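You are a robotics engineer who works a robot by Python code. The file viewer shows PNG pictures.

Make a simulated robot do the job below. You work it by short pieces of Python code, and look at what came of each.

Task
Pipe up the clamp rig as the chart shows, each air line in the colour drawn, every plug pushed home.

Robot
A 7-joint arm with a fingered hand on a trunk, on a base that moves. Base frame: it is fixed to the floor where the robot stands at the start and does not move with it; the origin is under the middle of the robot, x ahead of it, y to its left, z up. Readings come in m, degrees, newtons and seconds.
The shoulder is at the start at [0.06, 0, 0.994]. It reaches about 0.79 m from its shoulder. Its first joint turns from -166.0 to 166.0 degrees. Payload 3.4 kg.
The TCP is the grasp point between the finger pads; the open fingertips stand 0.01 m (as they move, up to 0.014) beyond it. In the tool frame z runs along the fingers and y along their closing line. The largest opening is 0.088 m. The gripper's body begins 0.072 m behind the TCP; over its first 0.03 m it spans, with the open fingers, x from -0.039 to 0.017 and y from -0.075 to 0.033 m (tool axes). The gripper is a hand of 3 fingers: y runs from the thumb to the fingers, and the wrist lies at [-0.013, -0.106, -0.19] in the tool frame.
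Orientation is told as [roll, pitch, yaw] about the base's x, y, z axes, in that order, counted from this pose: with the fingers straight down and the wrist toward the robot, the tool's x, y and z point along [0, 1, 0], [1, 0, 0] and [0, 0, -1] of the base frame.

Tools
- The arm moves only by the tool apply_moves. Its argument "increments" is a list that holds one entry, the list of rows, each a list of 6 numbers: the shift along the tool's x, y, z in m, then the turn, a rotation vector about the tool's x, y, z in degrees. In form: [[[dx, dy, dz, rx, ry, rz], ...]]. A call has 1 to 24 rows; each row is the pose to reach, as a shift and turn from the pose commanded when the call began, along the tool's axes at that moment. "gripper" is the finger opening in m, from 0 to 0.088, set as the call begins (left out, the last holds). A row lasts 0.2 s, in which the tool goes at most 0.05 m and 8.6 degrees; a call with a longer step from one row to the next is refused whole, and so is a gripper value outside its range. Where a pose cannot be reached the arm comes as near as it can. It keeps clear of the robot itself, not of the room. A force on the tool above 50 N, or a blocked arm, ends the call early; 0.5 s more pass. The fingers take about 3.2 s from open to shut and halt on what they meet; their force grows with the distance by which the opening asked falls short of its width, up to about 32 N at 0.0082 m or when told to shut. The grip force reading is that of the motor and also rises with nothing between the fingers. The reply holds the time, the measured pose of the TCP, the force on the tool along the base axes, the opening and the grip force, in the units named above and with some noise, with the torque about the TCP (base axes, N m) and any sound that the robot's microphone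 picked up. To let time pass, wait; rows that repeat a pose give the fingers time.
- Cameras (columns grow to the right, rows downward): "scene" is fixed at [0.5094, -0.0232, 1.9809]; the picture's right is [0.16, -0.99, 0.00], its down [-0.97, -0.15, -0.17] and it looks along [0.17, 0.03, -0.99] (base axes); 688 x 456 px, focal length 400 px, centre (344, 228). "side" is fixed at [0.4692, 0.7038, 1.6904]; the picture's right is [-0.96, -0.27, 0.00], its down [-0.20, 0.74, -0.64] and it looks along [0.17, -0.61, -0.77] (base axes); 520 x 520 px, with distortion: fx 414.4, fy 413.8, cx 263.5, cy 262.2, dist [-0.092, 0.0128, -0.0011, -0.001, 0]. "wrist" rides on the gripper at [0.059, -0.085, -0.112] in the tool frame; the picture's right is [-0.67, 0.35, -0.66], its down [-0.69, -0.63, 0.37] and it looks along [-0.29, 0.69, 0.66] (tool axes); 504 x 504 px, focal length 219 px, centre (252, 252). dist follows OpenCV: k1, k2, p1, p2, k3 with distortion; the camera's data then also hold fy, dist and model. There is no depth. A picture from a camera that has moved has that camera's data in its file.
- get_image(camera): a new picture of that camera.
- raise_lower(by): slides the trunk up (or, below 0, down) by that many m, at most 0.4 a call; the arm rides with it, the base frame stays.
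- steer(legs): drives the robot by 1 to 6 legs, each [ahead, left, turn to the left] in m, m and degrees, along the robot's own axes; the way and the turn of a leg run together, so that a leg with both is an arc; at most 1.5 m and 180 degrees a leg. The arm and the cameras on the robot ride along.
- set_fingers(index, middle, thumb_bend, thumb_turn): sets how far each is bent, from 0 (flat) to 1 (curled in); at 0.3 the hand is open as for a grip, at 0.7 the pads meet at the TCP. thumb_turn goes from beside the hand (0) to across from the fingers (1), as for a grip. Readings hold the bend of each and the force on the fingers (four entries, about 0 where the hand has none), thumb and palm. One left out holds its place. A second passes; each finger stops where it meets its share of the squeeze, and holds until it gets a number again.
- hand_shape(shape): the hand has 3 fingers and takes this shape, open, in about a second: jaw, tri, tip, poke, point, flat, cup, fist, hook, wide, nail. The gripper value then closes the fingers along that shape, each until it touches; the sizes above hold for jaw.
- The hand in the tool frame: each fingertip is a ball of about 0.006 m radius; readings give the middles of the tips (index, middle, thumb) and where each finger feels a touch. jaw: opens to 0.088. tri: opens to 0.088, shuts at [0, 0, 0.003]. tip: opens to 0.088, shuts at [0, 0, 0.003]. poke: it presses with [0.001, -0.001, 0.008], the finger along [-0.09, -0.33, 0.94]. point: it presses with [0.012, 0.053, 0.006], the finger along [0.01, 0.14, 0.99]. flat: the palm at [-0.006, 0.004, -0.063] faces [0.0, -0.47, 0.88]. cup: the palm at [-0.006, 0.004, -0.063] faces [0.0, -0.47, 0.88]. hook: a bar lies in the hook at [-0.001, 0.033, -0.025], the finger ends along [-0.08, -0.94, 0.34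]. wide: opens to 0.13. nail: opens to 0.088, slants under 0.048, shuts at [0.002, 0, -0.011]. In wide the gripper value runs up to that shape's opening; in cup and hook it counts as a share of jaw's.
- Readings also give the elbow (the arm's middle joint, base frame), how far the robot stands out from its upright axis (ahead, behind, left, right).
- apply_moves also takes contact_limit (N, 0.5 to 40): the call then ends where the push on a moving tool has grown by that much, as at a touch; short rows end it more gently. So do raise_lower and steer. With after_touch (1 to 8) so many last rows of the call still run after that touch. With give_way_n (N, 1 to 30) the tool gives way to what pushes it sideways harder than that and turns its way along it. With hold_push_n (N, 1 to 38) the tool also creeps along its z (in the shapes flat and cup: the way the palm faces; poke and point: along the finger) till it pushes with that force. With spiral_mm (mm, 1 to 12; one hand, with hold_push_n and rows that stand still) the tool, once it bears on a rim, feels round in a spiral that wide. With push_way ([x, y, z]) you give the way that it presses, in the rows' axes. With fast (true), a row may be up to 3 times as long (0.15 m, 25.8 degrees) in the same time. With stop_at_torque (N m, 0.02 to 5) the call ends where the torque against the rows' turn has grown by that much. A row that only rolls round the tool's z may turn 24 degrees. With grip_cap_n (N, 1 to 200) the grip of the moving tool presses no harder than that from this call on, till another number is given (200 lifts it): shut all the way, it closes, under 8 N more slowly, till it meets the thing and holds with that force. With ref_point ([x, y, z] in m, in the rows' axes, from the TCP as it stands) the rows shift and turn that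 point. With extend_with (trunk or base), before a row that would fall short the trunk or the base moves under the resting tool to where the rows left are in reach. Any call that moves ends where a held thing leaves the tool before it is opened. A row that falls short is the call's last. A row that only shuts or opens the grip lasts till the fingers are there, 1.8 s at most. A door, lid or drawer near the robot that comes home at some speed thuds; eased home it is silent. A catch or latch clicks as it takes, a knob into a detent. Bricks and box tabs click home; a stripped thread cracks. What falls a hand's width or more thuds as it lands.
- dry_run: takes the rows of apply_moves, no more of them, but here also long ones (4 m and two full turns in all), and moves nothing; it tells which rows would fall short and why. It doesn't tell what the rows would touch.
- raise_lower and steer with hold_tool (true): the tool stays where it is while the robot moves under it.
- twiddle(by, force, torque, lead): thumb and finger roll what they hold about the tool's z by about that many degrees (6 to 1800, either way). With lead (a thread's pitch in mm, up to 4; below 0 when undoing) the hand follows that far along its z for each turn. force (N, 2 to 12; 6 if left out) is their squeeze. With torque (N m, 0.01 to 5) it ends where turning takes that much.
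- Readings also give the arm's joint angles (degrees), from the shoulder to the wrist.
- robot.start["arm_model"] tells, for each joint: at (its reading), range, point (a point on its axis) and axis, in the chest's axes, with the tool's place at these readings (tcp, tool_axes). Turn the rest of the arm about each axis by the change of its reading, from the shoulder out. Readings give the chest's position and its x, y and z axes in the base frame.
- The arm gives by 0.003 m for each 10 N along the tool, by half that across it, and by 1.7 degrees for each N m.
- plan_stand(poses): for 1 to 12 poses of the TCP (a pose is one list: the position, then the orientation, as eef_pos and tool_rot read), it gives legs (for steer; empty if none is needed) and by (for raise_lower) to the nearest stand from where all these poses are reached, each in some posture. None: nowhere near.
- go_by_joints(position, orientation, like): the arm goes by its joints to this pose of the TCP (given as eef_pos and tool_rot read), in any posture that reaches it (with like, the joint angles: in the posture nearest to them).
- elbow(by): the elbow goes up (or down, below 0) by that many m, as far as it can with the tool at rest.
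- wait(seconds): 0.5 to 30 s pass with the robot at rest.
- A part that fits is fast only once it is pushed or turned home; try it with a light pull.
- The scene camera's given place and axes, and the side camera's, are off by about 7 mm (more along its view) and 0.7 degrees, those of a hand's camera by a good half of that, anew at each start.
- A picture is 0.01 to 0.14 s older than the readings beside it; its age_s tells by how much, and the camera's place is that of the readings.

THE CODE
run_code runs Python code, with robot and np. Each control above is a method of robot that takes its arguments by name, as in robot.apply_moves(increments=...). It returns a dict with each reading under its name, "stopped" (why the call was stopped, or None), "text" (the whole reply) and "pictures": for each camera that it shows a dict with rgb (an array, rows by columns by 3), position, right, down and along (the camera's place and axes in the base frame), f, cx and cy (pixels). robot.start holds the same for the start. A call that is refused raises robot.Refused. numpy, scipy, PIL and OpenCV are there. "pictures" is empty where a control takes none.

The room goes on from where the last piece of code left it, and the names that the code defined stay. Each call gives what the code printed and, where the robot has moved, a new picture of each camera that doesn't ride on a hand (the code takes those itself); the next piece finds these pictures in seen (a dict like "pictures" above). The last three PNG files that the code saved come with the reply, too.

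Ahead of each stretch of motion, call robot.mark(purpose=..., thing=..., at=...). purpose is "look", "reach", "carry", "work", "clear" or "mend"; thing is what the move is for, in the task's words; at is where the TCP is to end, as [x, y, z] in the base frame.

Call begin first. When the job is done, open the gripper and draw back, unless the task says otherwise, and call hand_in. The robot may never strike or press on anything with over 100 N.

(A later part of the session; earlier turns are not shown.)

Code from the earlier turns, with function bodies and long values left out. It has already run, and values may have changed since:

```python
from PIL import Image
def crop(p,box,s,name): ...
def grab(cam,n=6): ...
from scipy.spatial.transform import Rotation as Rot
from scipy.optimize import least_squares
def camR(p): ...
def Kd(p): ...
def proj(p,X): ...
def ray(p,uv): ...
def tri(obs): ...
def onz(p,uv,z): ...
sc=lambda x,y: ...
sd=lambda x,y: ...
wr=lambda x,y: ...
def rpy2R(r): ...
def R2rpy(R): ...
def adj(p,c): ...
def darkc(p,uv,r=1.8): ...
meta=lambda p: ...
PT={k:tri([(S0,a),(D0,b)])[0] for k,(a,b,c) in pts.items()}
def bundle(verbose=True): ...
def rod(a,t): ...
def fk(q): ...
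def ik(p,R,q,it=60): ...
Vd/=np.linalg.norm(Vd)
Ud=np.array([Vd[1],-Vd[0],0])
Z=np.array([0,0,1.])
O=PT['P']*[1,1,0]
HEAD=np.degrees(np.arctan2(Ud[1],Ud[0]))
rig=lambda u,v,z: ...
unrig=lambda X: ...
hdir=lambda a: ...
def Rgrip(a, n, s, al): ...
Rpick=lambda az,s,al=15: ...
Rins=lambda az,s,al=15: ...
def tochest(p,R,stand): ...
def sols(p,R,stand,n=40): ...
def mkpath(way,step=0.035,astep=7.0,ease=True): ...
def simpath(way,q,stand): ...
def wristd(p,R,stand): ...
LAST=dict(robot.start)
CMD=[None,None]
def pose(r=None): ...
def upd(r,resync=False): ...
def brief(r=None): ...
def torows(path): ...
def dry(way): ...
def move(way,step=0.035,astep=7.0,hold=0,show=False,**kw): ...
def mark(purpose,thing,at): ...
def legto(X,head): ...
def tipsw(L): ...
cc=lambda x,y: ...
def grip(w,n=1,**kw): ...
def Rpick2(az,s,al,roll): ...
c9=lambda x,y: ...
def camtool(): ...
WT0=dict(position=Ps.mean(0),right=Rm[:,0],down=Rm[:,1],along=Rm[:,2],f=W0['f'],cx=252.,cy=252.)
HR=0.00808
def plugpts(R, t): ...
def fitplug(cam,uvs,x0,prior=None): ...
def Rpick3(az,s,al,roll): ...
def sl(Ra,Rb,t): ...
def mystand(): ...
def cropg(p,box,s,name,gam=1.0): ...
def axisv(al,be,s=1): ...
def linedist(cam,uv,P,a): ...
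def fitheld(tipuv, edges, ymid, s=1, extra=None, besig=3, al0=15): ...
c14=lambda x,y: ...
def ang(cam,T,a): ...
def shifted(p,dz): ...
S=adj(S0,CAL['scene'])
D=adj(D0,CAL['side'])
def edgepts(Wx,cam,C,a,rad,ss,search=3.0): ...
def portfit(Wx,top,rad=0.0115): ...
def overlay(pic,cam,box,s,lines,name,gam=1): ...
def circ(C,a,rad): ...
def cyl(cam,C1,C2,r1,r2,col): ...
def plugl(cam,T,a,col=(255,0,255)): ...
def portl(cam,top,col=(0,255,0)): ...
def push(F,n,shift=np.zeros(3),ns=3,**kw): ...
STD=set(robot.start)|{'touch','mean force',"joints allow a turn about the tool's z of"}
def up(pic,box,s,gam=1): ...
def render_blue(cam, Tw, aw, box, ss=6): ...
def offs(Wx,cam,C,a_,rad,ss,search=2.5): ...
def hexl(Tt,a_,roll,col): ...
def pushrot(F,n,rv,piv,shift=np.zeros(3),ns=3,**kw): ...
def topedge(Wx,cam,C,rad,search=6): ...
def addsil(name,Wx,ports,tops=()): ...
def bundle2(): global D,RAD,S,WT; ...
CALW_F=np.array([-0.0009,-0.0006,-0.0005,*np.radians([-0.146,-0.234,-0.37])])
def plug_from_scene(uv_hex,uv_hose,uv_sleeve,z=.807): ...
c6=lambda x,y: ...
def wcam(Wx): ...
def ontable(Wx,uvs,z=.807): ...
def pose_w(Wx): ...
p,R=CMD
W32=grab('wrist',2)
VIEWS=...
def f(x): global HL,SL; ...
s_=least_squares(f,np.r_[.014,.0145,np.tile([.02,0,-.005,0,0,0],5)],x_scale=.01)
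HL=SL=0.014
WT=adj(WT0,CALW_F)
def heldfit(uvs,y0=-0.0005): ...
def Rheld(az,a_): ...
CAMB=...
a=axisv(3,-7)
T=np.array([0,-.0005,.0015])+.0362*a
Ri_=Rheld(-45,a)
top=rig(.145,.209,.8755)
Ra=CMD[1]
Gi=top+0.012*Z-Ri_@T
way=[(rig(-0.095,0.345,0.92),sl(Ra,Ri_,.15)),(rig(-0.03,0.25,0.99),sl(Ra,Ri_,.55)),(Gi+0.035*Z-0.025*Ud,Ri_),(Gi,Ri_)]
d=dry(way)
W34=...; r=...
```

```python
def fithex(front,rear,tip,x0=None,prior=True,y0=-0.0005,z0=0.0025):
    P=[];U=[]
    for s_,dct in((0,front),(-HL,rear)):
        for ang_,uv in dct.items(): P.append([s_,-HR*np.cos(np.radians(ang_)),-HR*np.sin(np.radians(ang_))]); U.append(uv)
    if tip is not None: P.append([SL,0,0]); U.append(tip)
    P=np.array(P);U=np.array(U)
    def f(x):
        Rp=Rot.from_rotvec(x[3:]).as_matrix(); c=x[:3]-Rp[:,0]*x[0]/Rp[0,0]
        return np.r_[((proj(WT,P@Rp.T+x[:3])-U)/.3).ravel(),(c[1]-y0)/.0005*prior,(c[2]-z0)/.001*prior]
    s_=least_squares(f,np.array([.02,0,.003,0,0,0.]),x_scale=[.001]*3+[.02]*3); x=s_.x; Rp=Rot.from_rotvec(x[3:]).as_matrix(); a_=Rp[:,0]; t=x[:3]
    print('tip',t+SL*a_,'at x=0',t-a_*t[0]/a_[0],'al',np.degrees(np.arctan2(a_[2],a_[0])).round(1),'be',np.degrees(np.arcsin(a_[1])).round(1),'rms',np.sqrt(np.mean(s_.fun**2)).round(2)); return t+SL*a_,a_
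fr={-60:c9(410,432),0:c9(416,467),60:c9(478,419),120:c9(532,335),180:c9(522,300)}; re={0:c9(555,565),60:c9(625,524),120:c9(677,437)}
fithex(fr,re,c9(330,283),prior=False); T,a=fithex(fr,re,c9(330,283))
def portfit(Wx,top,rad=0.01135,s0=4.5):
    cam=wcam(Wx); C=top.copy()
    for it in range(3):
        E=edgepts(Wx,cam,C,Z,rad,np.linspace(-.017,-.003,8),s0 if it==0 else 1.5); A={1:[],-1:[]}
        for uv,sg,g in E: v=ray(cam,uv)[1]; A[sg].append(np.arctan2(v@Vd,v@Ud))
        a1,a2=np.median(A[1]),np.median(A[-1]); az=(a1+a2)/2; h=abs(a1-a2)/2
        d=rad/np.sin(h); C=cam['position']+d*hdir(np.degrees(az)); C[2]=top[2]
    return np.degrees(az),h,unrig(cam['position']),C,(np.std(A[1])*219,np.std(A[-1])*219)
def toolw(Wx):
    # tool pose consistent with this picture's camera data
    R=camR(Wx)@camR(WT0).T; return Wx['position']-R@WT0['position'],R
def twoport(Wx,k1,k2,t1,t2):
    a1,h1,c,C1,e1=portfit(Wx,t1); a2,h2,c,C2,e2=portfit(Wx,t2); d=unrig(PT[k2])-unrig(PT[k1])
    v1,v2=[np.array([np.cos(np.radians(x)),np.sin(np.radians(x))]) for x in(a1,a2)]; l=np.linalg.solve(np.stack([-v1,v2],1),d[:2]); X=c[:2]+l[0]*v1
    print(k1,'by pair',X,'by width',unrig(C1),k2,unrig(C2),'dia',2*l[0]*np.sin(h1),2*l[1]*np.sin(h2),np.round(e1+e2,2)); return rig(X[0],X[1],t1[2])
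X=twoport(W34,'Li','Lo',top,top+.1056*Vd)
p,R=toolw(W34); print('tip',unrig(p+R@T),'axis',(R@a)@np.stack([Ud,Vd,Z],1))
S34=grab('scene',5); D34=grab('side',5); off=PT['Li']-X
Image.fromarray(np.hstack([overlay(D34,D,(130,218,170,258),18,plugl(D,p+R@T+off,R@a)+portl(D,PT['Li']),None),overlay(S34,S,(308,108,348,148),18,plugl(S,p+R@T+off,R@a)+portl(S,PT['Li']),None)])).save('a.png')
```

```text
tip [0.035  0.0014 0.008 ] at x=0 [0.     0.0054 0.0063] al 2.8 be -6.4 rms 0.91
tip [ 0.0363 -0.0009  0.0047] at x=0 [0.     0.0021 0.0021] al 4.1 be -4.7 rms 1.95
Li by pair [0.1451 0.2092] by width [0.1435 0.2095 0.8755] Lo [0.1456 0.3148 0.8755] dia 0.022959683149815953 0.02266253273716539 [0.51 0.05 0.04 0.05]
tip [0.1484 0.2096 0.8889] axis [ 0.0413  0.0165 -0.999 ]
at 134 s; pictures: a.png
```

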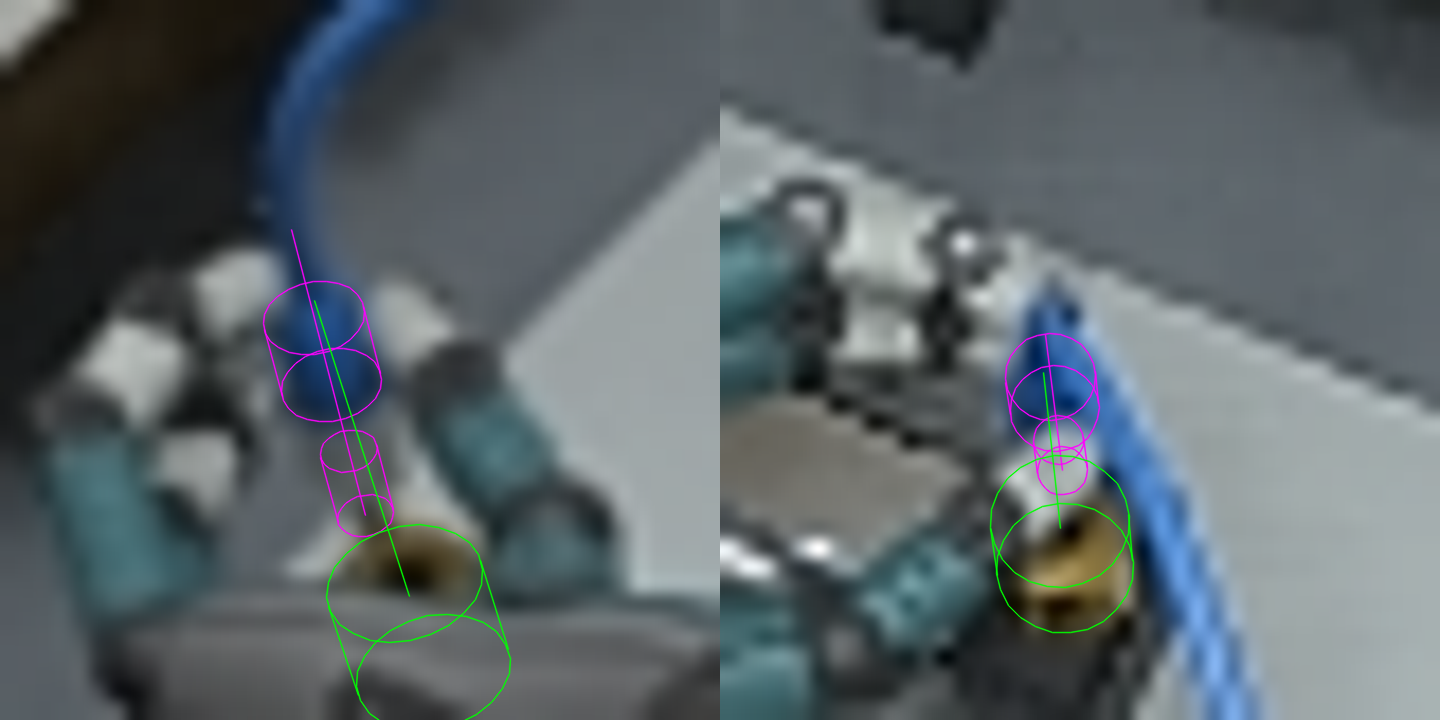

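```python
def atdepth(T_,a_,y0=-0.0003,z0=0.002):
    c=T_-a_*T_[0]/a_[0]; v=c-WT['position']; k=((np.array([0,y0,z0])-WT['position'])[1:]@v[1:])/(v[1:]@v[1:]); return WT['position']+k*(T_-WT['position'])
T,a=fithex(fr,re,c9(330,283),prior=False); T=atdepth(T,a); print(T)
def latoff(Wx,top,T_):
    a1,h1,c,C1,e1=portfit(Wx,top); p,R=toolw(Wx); tw=unrig(p+R@T_); d=tw[:2]-c[:2]; v=np.array([np.cos(np.radians(a1)),np.sin(np.radians(a1))])
    lat=v[0]*d[1]-v[1]*d[0]; rng_=np.linalg.norm(unrig(C1)[:2]-c[:2])
    print('tip',tw,'left of port by %.2f mm'%(lat*1e3),'range tip %.4f port(by width) %.4f'%(d@v,rng_),np.round(e1,2)); return lat,d@v-rng_,a1
latoff(W34,top,T); p,R=toolw(W34); dv=X+0.002*Z-(p+R@T); print(unrig(O+dv))
r=move([(CMD[0]+dv,CMD[1])],step=0.005)
W35=grab('wrist',4); cropg(W35,(160,215,270,325),10,'a.png',.6); lat,dr,a1=latoff(W35,top,T); X2=twoport(W35,'Li','Lo',top,top+.1056*Vd)
```

```text
tip [0.035  0.0014 0.008 ] at x=0 [0.     0.0054 0.0063] al 2.8 be -6.4 rms 0.91
[ 0.0362 -0.0026  0.0025]
tip [0.1457 0.21   0.8889] left of port by 0.88 mm range tip 0.1434 port(by width) 0.1413 [0.51 0.05]
[-0.0006 -0.0008 -0.0114]
t 134.8 stop None rig [0.1438 0.2089 0.915 ] rot [-86.8, -7.2, 29.9] F [0.1, -0.2, -0.9] w 0.0072 gf 19.8 ff [11.7, 4.3, 0.0, 0.0, 17.6, 0.0] q [-27.0, 58.9, -18.3, 74.4, -141.8, 43.3, 84.4]
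   off cmd [-0.     -0.0007  0.0025] [ 0.2718 -0.0743 -0.0341]
tip [0.1437 0.2103 0.8785] left of port by 0.53 mm range tip 0.1434 port(by width) 0.1412 [0.35 0.06]
Li by pair [0.143  0.2099] by width [0.1415 0.2102 0.8755] Lo [0.1438 0.3156 0.8755] dia 0.02295209003813336 0.02262206278185502 [0.35 0.06 0.03 0.05]
at 135 s; pictures: scene, side, a.png
```

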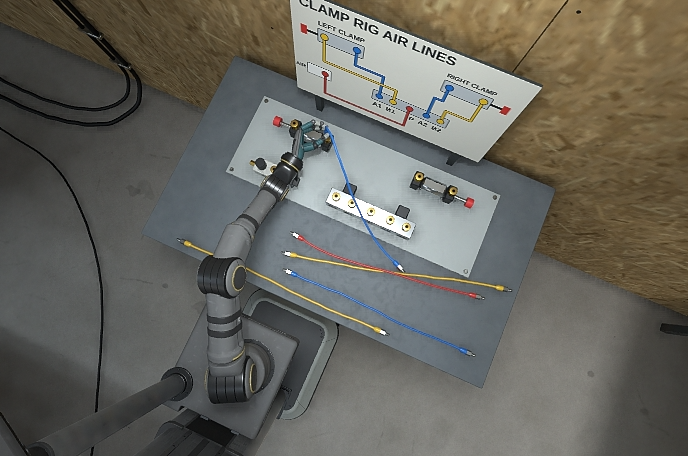

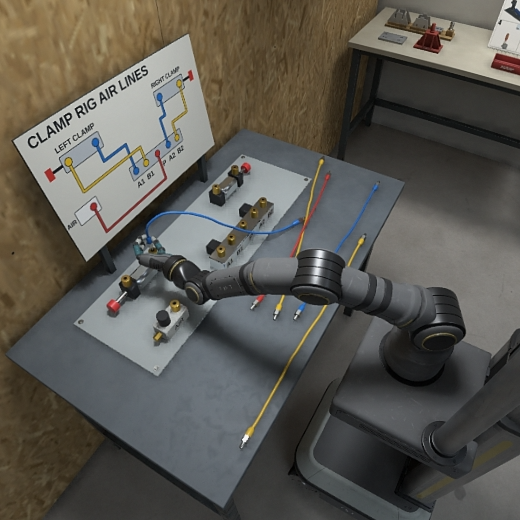

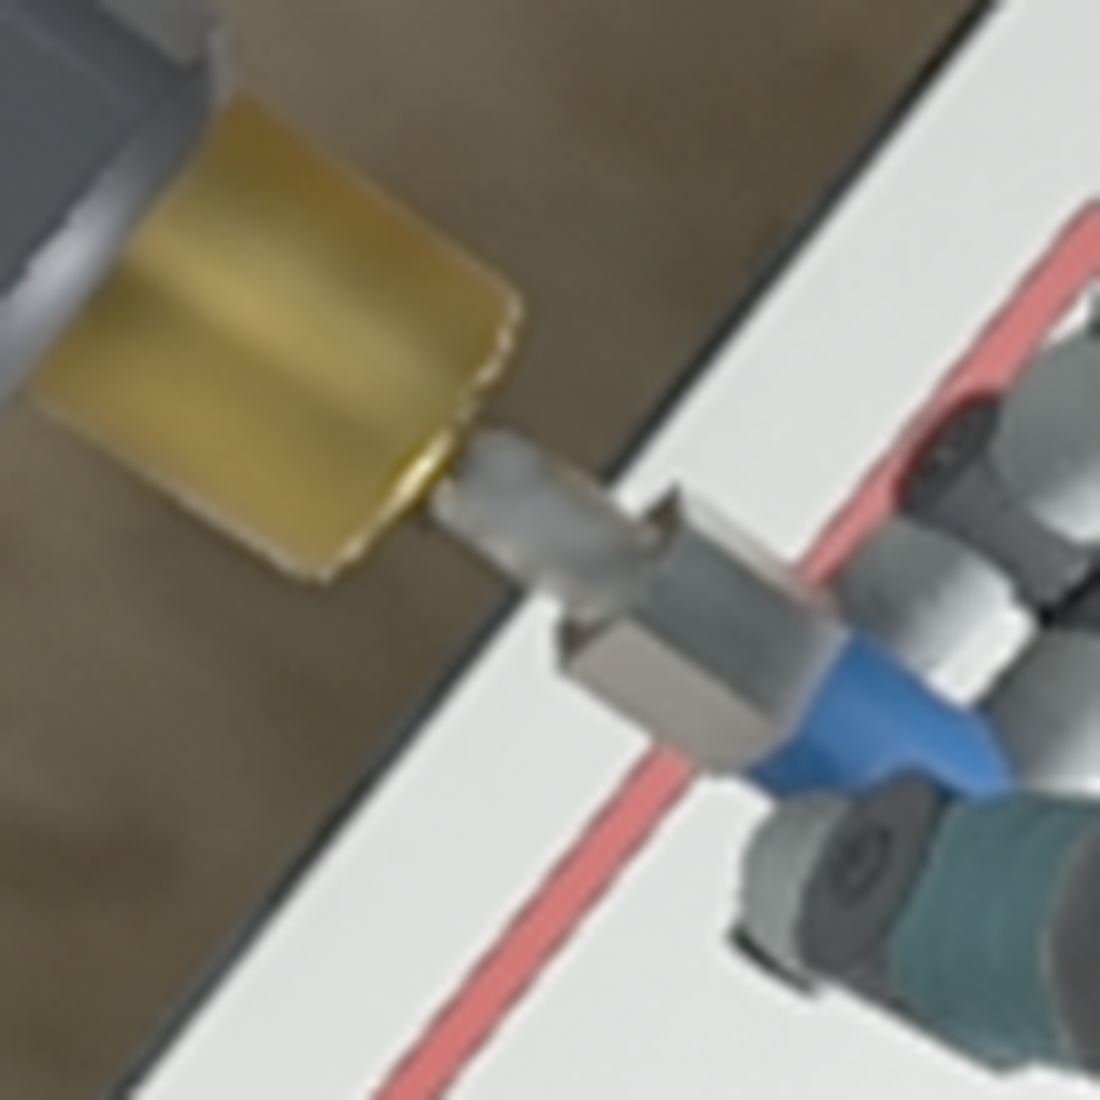

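```python
mark('work','blue air line, first plug',CMD[0]-0.017*Z)
r=push(5,7,-0.0004*Vd-0.0006*Ud,1); print(r['fingertips'])
W36=grab('wrist',3); cropg(W36,(160,215,270,325),10,'a.png',.6); latoff(W36,top,T)
```

```text
t 136.3 stop None rig [0.1414 0.2086 0.9068] rot [-87.0, -7.3, 30.0] F [0.6, 0.3, 4.6] w 0.0071 gf 20.0 ff [12.0, 4.5, 0.0, 0.1, 17.6, 0.0] q [-26.9, 59.9, -18.2, 74.3, -142.1, 44.3, 85.0]
  meanF [0.17, 0.14, 1.83] touch [[0.0059, 0.0069, 0.0032], [-0.0084, 0.0056, 0.0021], [0.0, -0.0065, 0.0032]] | []
[[0.0061, 0.0098, 0.0026], [-0.0102, 0.0086, 0.0035], [0.0002, -0.0098, 0.002]]
tip [0.1439 0.2082 0.8711] left of port by -0.08 mm range tip 0.1433 port(by width) 0.1419 [0.07 0.04]
at 136 s; pictures: scene, side, a.png
```

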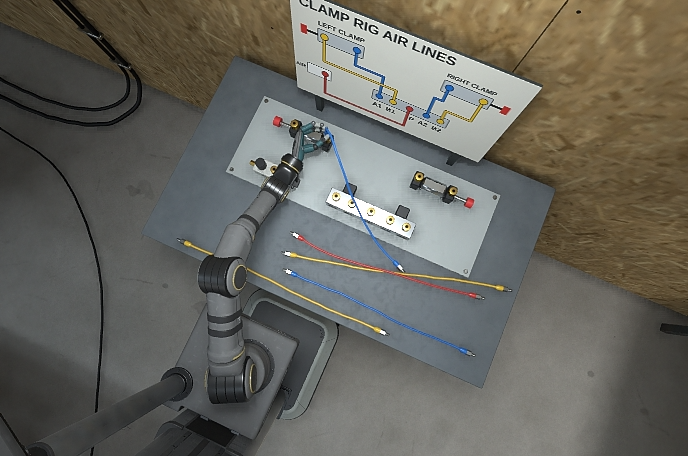

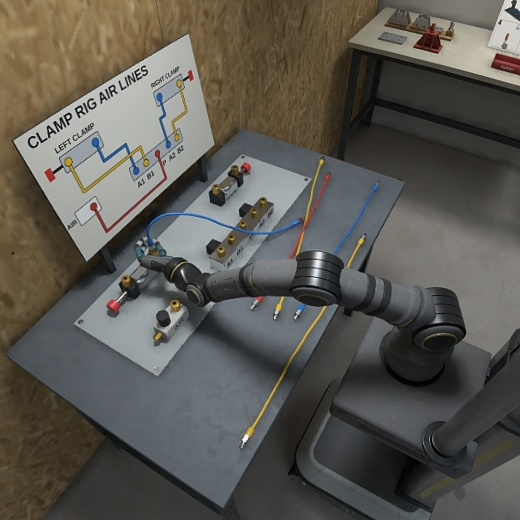

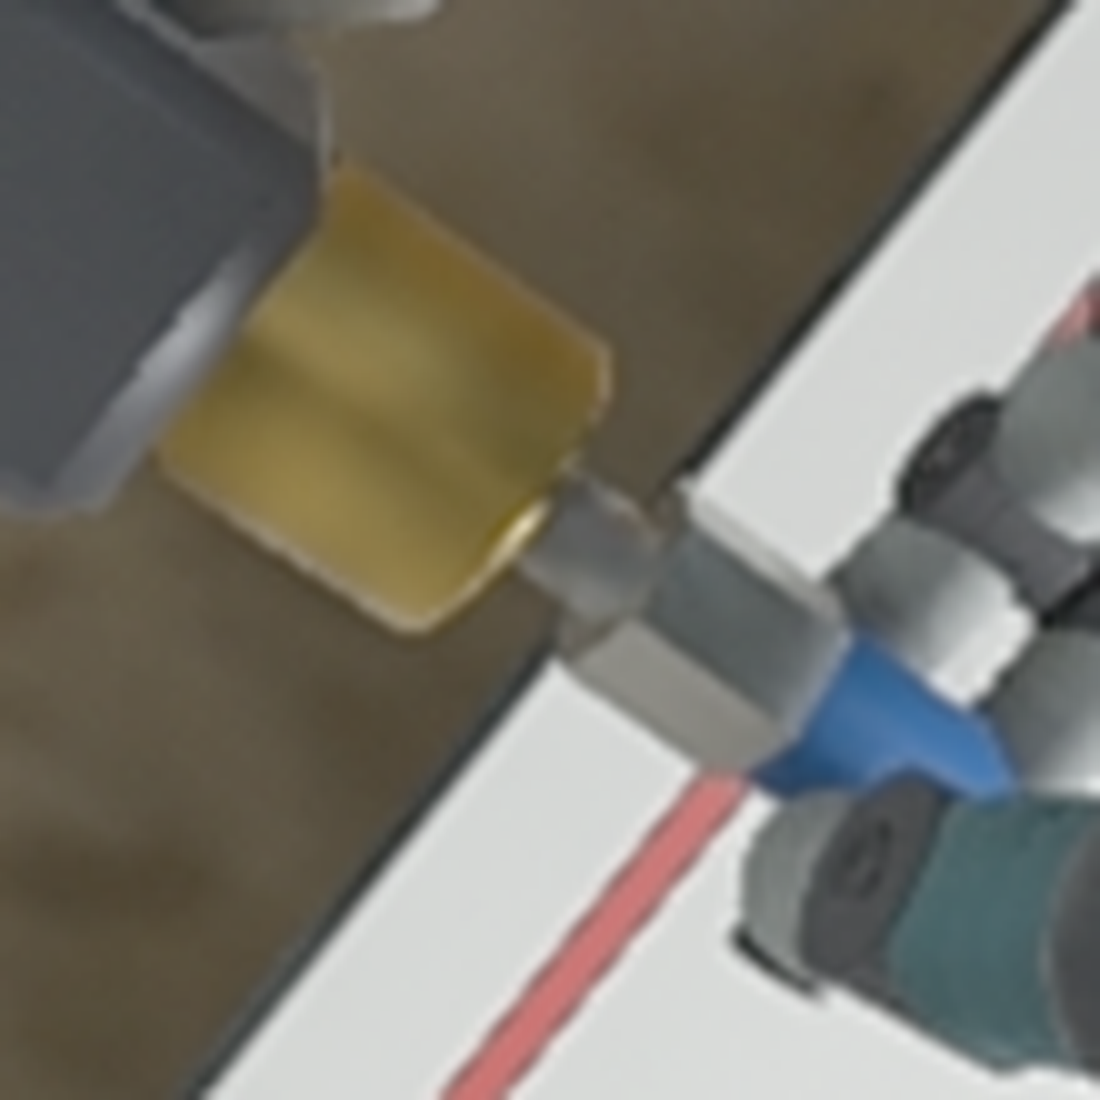

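```python
r=push(12,7); print(r['fingertips'])
W37=grab('wrist',3); cropg(W37,(160,215,270,325),10,'a.png',.6); latoff(W37,top,T)
```

```text
t 138.0 stop None rig [0.1427 0.2094 0.9025] rot [-87.3, -7.4, 30.0] F [0.5, -0.8, 9.0] w 0.0071 gf 20.4 ff [11.6, 6.2, 0.0, 0.0, 17.7, 0.0] q [-26.7, 61.1, -18.0, 73.4, -142.1, 44.8, 85.1]
  meanF [-0.02, 0.36, 6.22] touch [[0.005, 0.007, 0.0027], [-0.0085, 0.0058, 0.002], [-0.0004, -0.0068, 0.0037]] | []
[[0.0061, 0.0098, 0.0026], [-0.0101, 0.0095, 0.0025], [-0.001, -0.0108, 0.0017]]
tip [0.1433 0.2095 0.866 ] left of port by 0.03 mm range tip 0.1432 port(by width) 0.1411 [0.06 0.06]
at 138 s; pictures: scene, side, a.png
```

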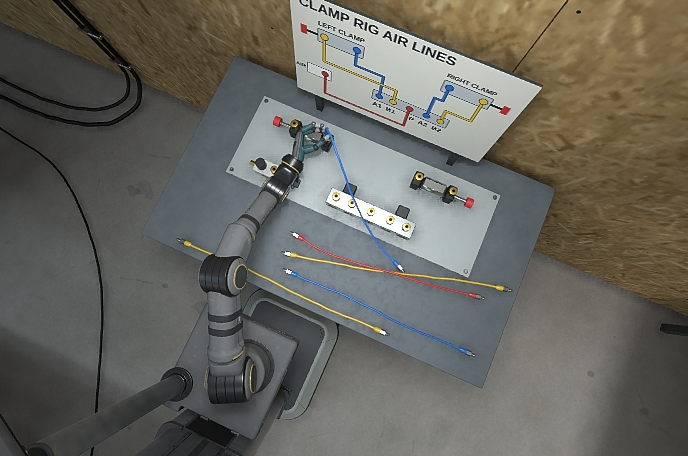

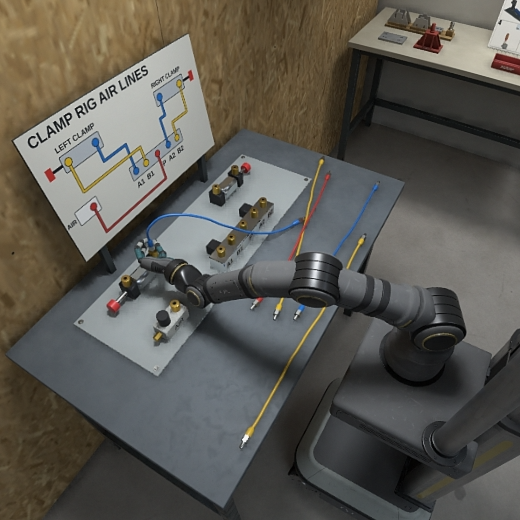

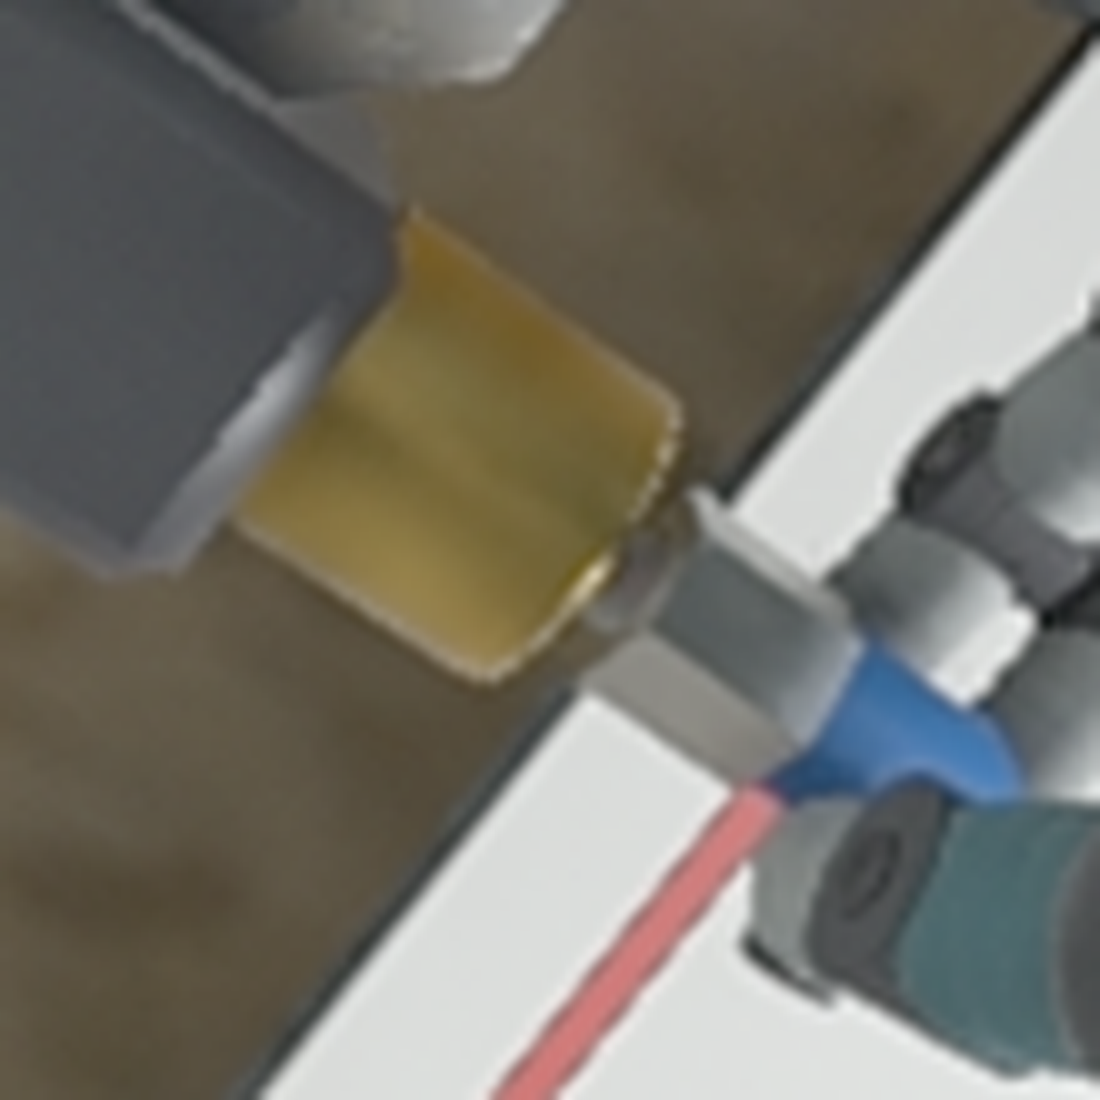

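```python
r=push(15,8); print(r['fingertips'],r['torque'])
W38=grab('wrist',3); cropg(W38,(160,215,270,325),10,'a.png',.6); latoff(W38,top,T); p,R=toolw(W38); print(unrig(p+CAMB@R.T).min(0))
```

```text
t 139.7 stop None rig [0.1415 0.2075 0.898 ] rot [-87.4, -7.7, 30.0] F [1.7, 1.4, 12.4] w 0.0071 gf 20.2 ff [12.0, 8.3, 0.1, 0.0, 17.8, 0.0] q [-26.6, 61.8, -17.9, 73.1, -142.2, 45.3, 85.5]
  meanF [1.28, 0.11, 11.51] touch [[0.0048, 0.0062, 0.0032], [-0.0081, 0.0069, 0.0032], [-0.0031, -0.0062, 0.0027]] | []
[[0.0061, 0.0098, 0.0026], [-0.0101, 0.0095, 0.0025], [-0.0029, -0.0101, 0.0018]] [-0.01, -0.06, -0.03]
tip [0.1453 0.2108 0.8635] left of port by 0.13 mm range tip 0.1430 port(by width) 0.1406 [0.09 0.08]
[-0.0245  0.2215  0.8109]
at 140 s; pictures: scene, side, a.png
```

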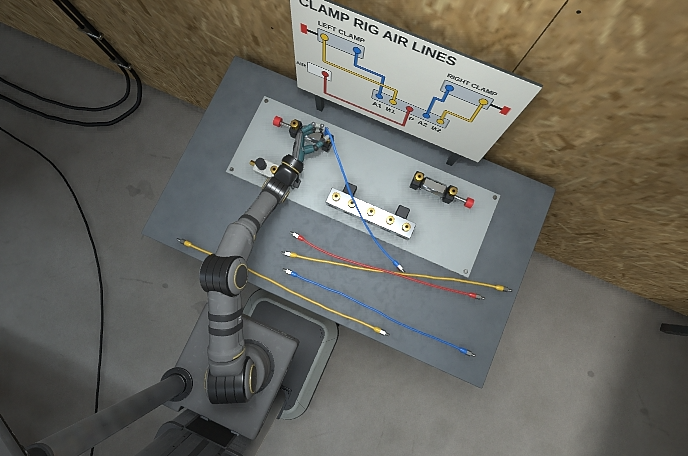

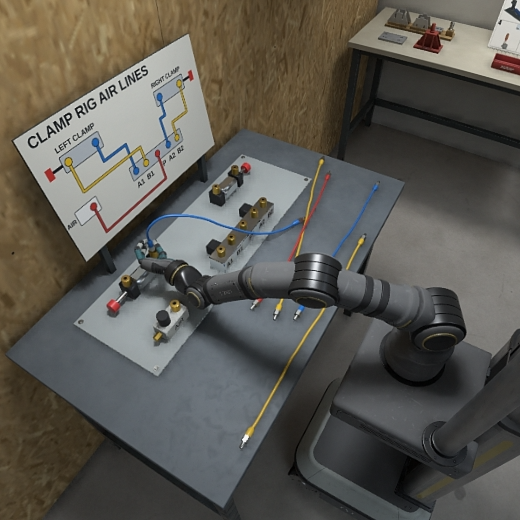

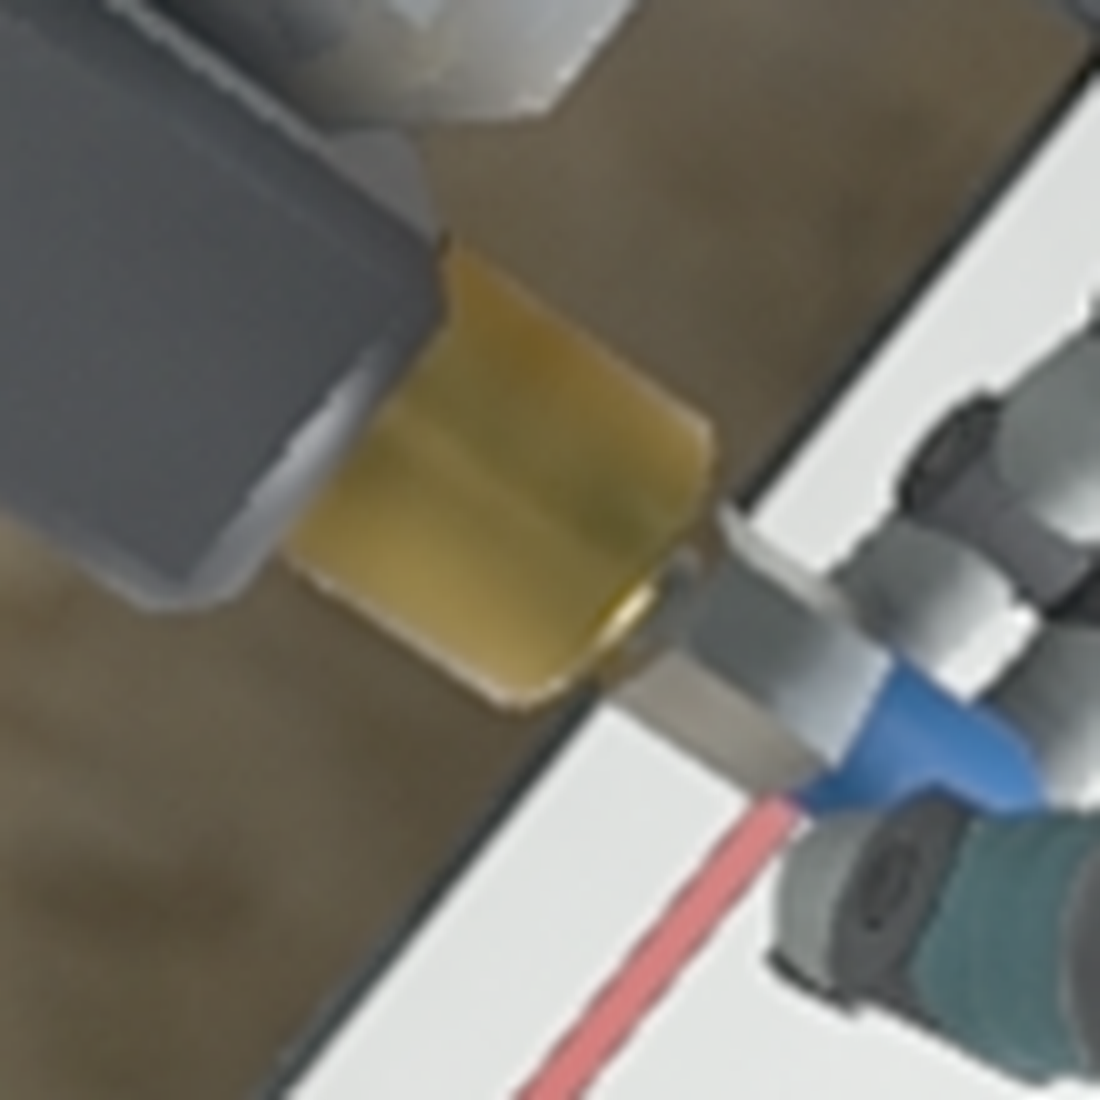

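```python
r=grip(0.0,2,grip_cap_n=30)
r=push(20,6,0.0003*Ud+0.0003*Vd,1); print(r['fingertips'],r['torque'])
W39=grab('wrist',3); cropg(W39,(160,215,270,325),10,'a.png',.6); p,R=toolw(W39); print(unrig(p+CAMB@R.T).min(0))
```

```text
t 140.5 stop None rig [0.1419 0.2089 0.8986] rot [-87.3, -7.8, 29.9] F [1.9, 0.3, 10.9] w 0.0059 gf 29.7 ff [18.2, 12.3, 0.0, 0.0, 26.4, 0.1] q [-26.6, 61.9, -17.9, 72.9, -142.2, 45.3, 85.5]
  tips [[0.0051, 0.0102, 0.0025], [-0.009, 0.0117, 0.004], [-0.0036, -0.0092, 0.0018]] touch [[0.0039, 0.0062, 0.0029], [-0.0087, 0.0077, 0.0034], [-0.0044, -0.0061, 0.002]]
t 141.9 stop None rig [0.143  0.2088 0.8919] rot [-87.5, -7.9, 30.1] F [2.5, 0.4, 15.2] w 0.0056 gf 30.0 ff [17.9, 13.6, 0.0, 0.0, 26.2, 0.0] q [-26.4, 62.9, -17.8, 72.3, -142.3, 45.9, 85.8]
  meanF [2.85, 0.66, 13.59] touch [[0.0039, 0.0074, 0.0028], [-0.0088, 0.0087, 0.0047], [-0.0035, -0.0055, 0.0025]] | ['heard: snap']
[[0.0051, 0.0102, 0.0025], [-0.0103, 0.0108, 0.0038], [-0.0058, -0.0092, 0.001]] [0.01, -0.14, 0.02]
[-0.0245  0.2204  0.8038]
at 142 s; pictures: scene, side, a.png
```

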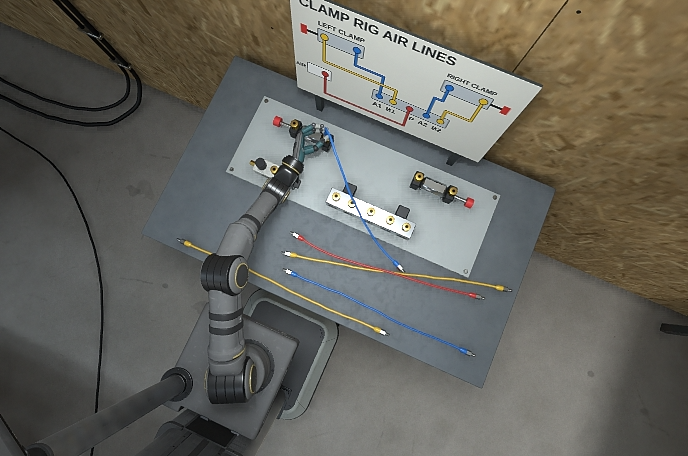

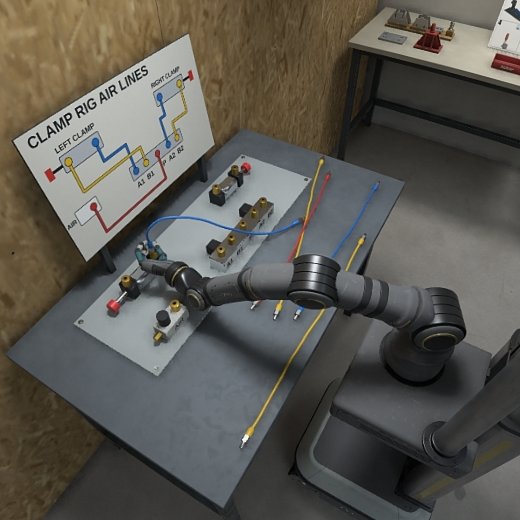

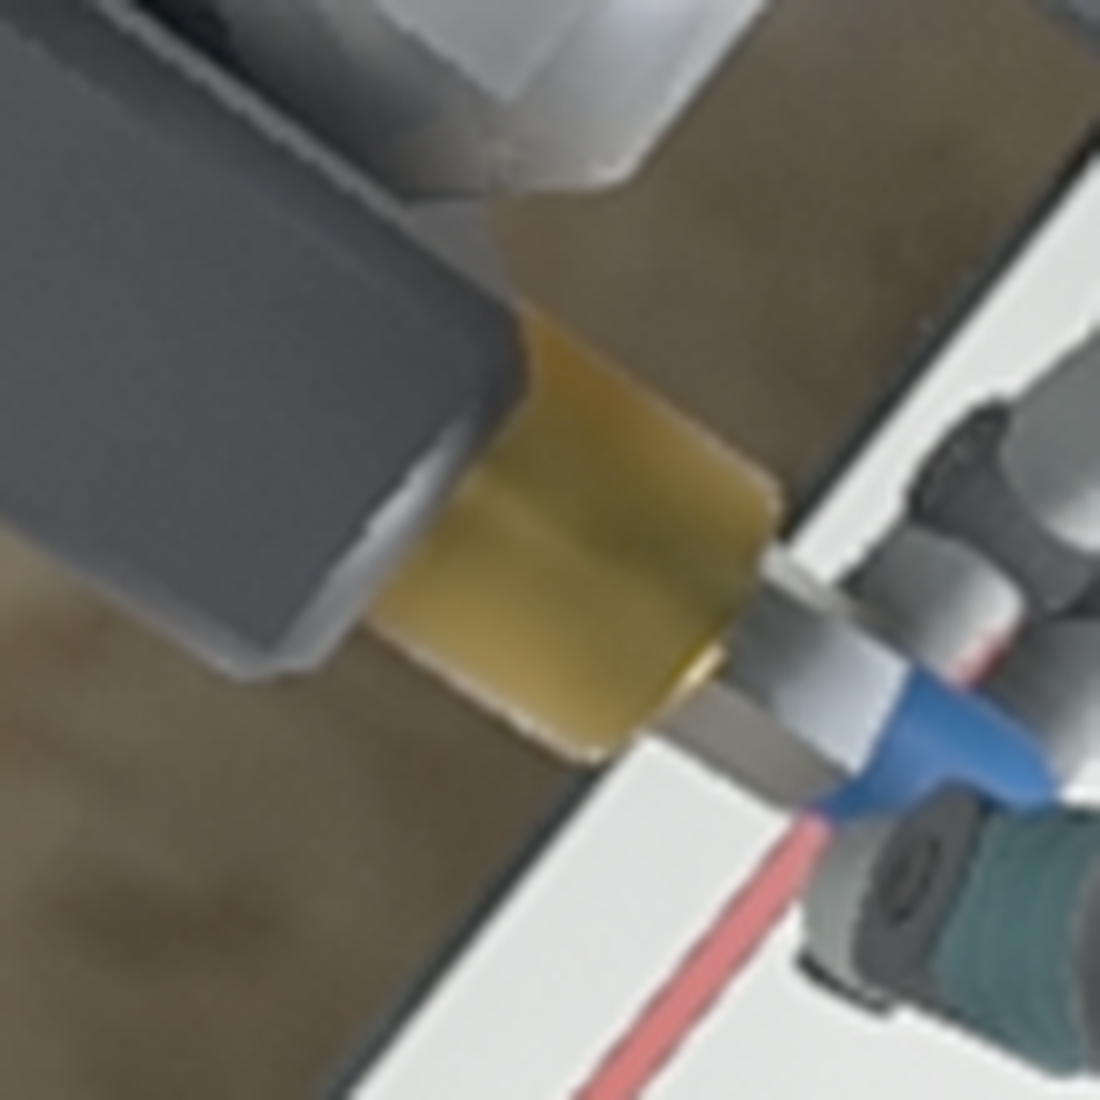

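```python
def rel(dv,n=3,hold=2,**kw):
    R=CMD[1]; rows=[list(map(float,np.r_[R.T@dv*min(1,(i+1)/n),0,0,0])) for i in range(n+hold)]
    r=upd(robot.apply_moves(increments=[rows],**kw)); CMD[0]=pose()[0]; brief(); print('  meanF',r.get('mean force'),[l for l in r['text'].split('\n') if l.split(':')[0] not in STD]); return r
r=rel(0.0065*Z)
W40=grab('wrist',3); cropg(W40,(160,215,270,325),10,'a.png',.6)
S40=grab('scene',4); D40=grab('side',4); crop(S40,(345,225,445,305),10,'b.png'); crop(D40,(255,190,345,260),11,'c.png')
```

```text
t 142.9 stop None rig [0.1419 0.2085 0.893 ] rot [-87.2, -7.6, 30.0] F [2.2, -0.2, 7.1] w 0.0056 gf 29.6 ff [18.4, 11.4, 0.1, 0.0, 26.2, 0.0] q [-26.5, 62.3, -17.8, 72.9, -142.1, 45.5, 85.5]
  meanF [2.49, -0.05, 8.35] []
at 143 s; pictures: scene, side, a.png, b.png, c.png
```

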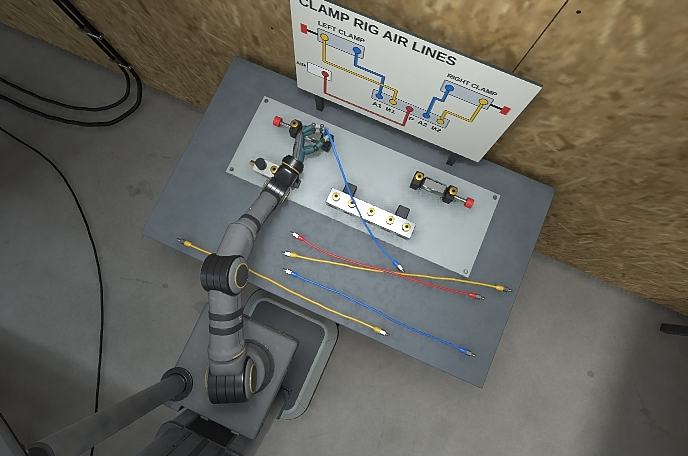

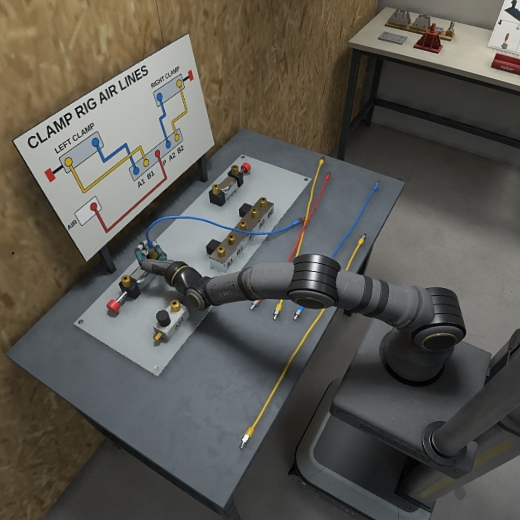

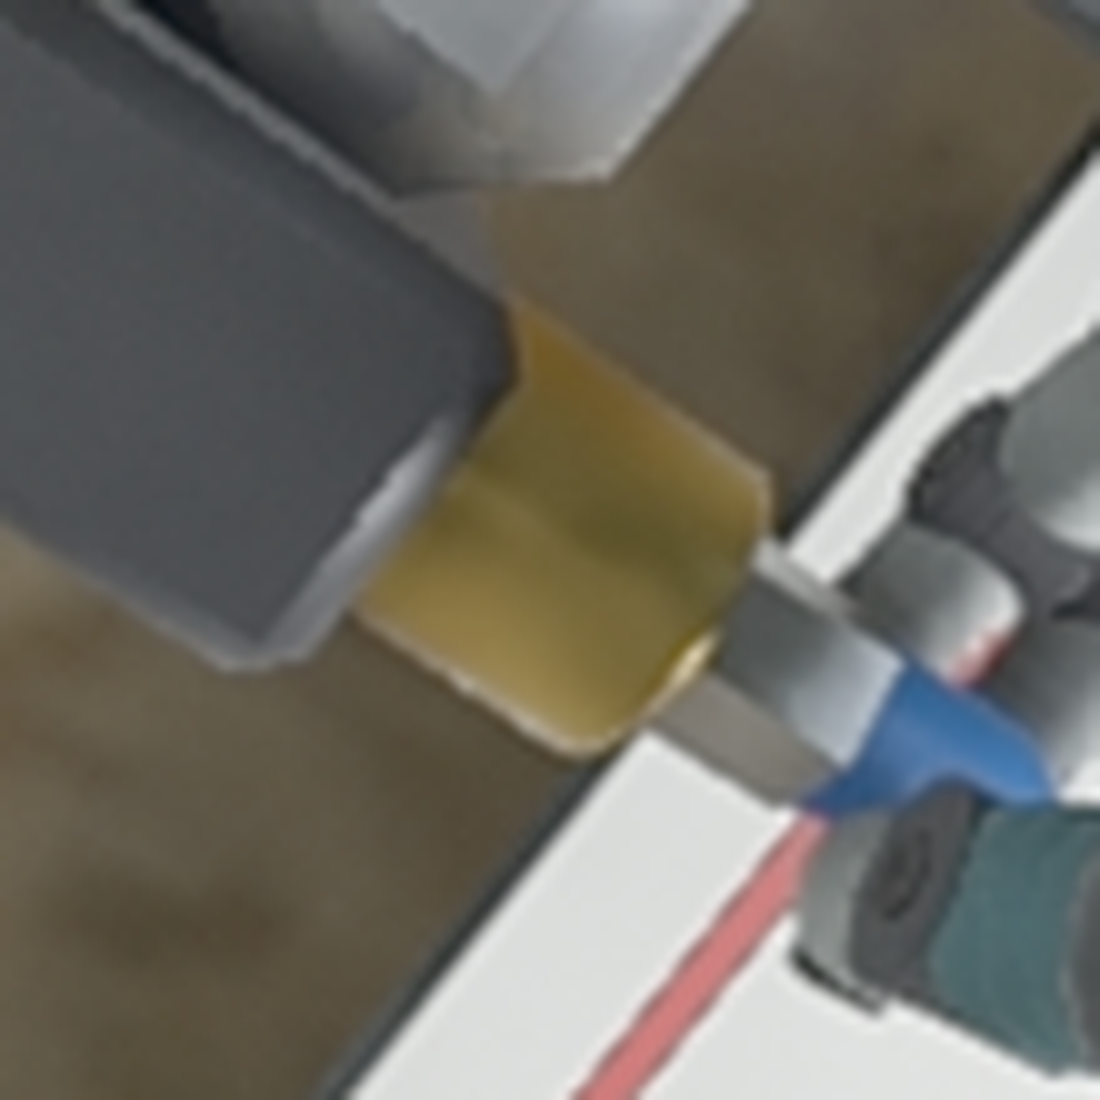

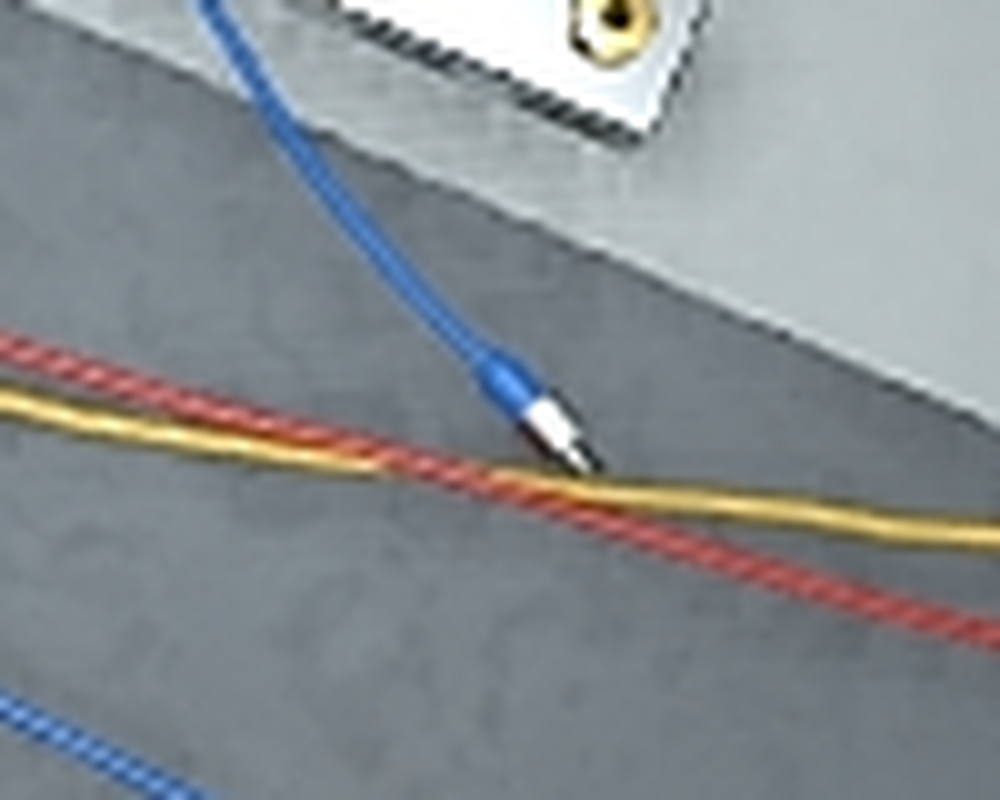

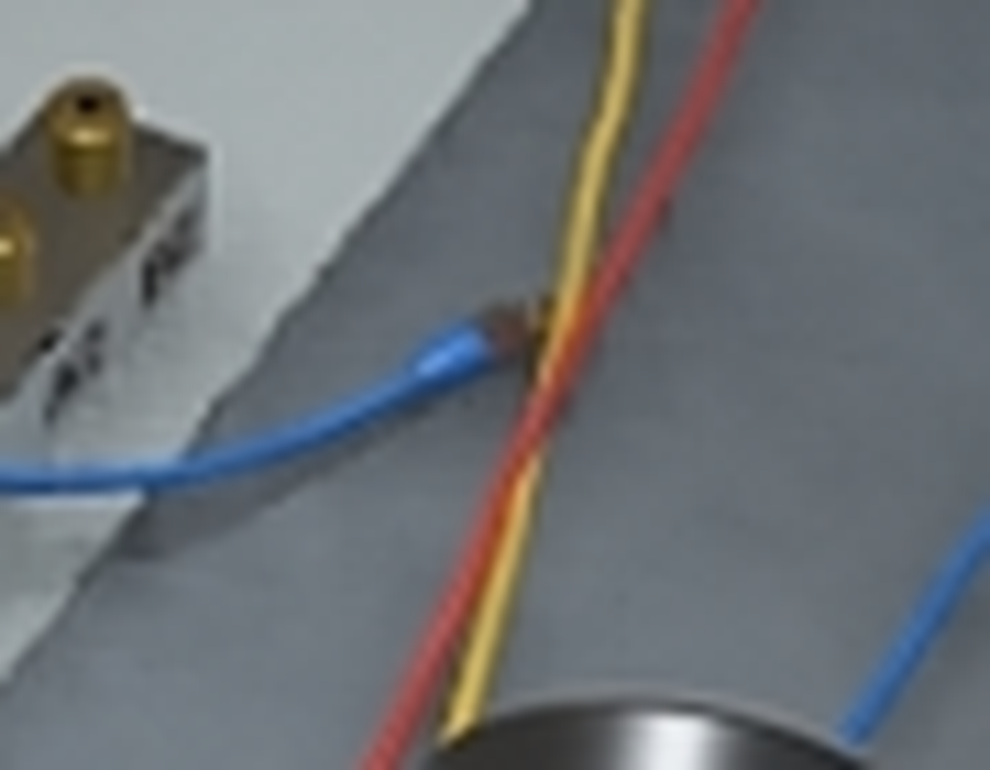

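```python
r=rel(0.008*Z)
W40=grab('wrist',3); cropg(W40,(160,215,270,325),10,'a.png',.6)
c10=lambda x,y:(345+x/10,225+y/10)
sh,az=plug_from_scene(c10(545,422),c10(455,330),c10(508,382))
print(unrig(tri([(S,c10(508,382)),(D,(255+452/11,190+358/11))])[0]),unrig(tri([(S,c10(545,422)),(D,(255+505/11,190+332/11))])[0]))
for u,v,z in[(-.6,.14,.994),(-.56,.0,.994),(-.56,-.05,1.05),(-.56,.14,1.05),(-.6,-.05,.994)]:
    st_=(rig(u,v,z),HEAD); print((u,v,z))
    for k,(p,R) in{'pick':(sh,Rpick(az,1,0)),'A1-30':(PT['A1']+.02*Z,Rheld(-30,a)),'A1+0':(PT['A1']+.02*Z,Rheld(0,a))}.items():
        o=[x for x in sols(p,R,st_,20) if x[2][2]>0.03 and abs(x[1][2])<70 and abs(x[1][0])<90]; print('  ',k,round(wristd(p,R,st_),3),[list(map(int,q)) for m,q,e in o[:4]])
```

```text
t 144.0 stop None rig [0.1429 0.2081 0.8951] rot [-86.8, -7.1, 29.9] F [0.8, 1.0, -3.5] w 0.0057 gf 29.8 ff [18.5, 9.5, 0.1, 0.0, 27.7, 0.0] q [-26.6, 61.5, -17.8, 73.5, -142.1, 44.8, 85.3]
  meanF [0.88, 0.8, -2.05] []
shoulder [-0.1159 -0.1453  0.807 ] az -112.2627949211949
[-0.1083 -0.1247  0.8091] [-0.1158 -0.1394  0.8103]
(-0.6, 0.14, 0.994)
   pick 0.612 []
   A1-30 0.331 [[50, 52, 47, 124, -22, -64, -110], [29, 40, 25, 124, -17, -69, -93], [7, 37, 3, 124, -12, -73, -81], [16, 38, 11, 124, -14, -71, -85]]
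   A1+0 0.381 [[56, 52, 39, 111, -77, -56, -70], [42, 46, 23, 111, -69, -66, -66], [26, 43, 5, 111, -62, -75, -62], [26, 43, 5, 111, -62, -75, -62]]
(-0.56, 0.0, 0.994)
   pick 0.516 [[45, 63, 48, 66, -31, 102, -157], [-7, 64, -51, 66, 36, 104, 160], [50, 69, 59, 66, -40, 105, -152], [-5, 62, -45, 66, 32, 102, 163]]
   A1-30 0.313 [[-32, 36, -9, 128, 18, -74, -82], [-39, 37, -16, 128, 19, -73, -79], [-66, 48, -44, 128, 26, -65, -60], [-68, 49, -46, 128, 26, -65, -58]]
   A1+0 0.318 [[19, 38, 20, 127, -41, -71, -82], [29, 41, 30, 127, -44, -66, -86], [17, 37, 19, 127, -41, -71, -81], [-14, 36, -13, 127, -32, -81, -67]]
(-0.56, -0.05, 1.05)
   pick 0.504 [[43, 69, 49, 71, -34, 94, -150], [44, 70, 51, 71, -35, 95, -149], [33, 61, 30, 71, -18, 89, -159], [-18, 74, -58, 71, 50, 101, 160]]
   A1-30 0.355 [[-42, 50, -11, 117, 29, -76, -81], [-56, 54, -25, 117, 34, -71, -72], [-49, 51, -18, 117, 31, -74, -77], [-59, 55, -28, 117, 35, -69, -70]]
   A1+0 0.344 [[-14, 48, -4, 120, -24, -83, -75], [-34, 52, -23, 120, -15, -88, -62], [-6, 48, 4, 120, -28, -80, -81], [-36, 53, -25, 120, -14, -88, -61]]
(-0.56, 0.14, 1.05)
   pick 0.581 []
   A1-30 0.316 [[58, 68, 47, 127, -33, -69, -121], [36, 53, 28, 127, -24, -79, -102], [7, 46, 1, 127, -12, -86, -83], [4, 46, 0, 127, -11, -86, -81]]
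   A1+0 0.365 [[54, 57, 30, 115, -76, -64, -78], [44, 53, 21, 115, -71, -71, -76], [36, 51, 13, 115, -67, -76, -74], [55, 57, 31, 115, -77, -63, -79]]
(-0.6, -0.05, 0.994)
   pick 0.54 [[28, 64, 33, 54, -18, 103, -159], [32, 66, 42, 54, -25, 104, -155], [33, 67, 45, 54, -27, 105, -154], [4, 61, -18, 54, -160, -103, 1]]
   A1-30 0.368 [[8, 51, 39, 114, 9, -75, -115], [0, 46, 30, 114, 13, -74, -109], [-79, 67, -58, 114, 35, -48, -49], [24, 67, 58, 114, 0, -77, -134]]
   A1+0 0.361 [[19, 46, 30, 116, -36, -61, -88], [16, 44, 27, 116, -36, -63, -86], [-30, 43, -22, 116, -22, -76, -60], [8, 42, 19, 116, -34, -65, -81]]
at 144 s; pictures: scene, side, a.png
```

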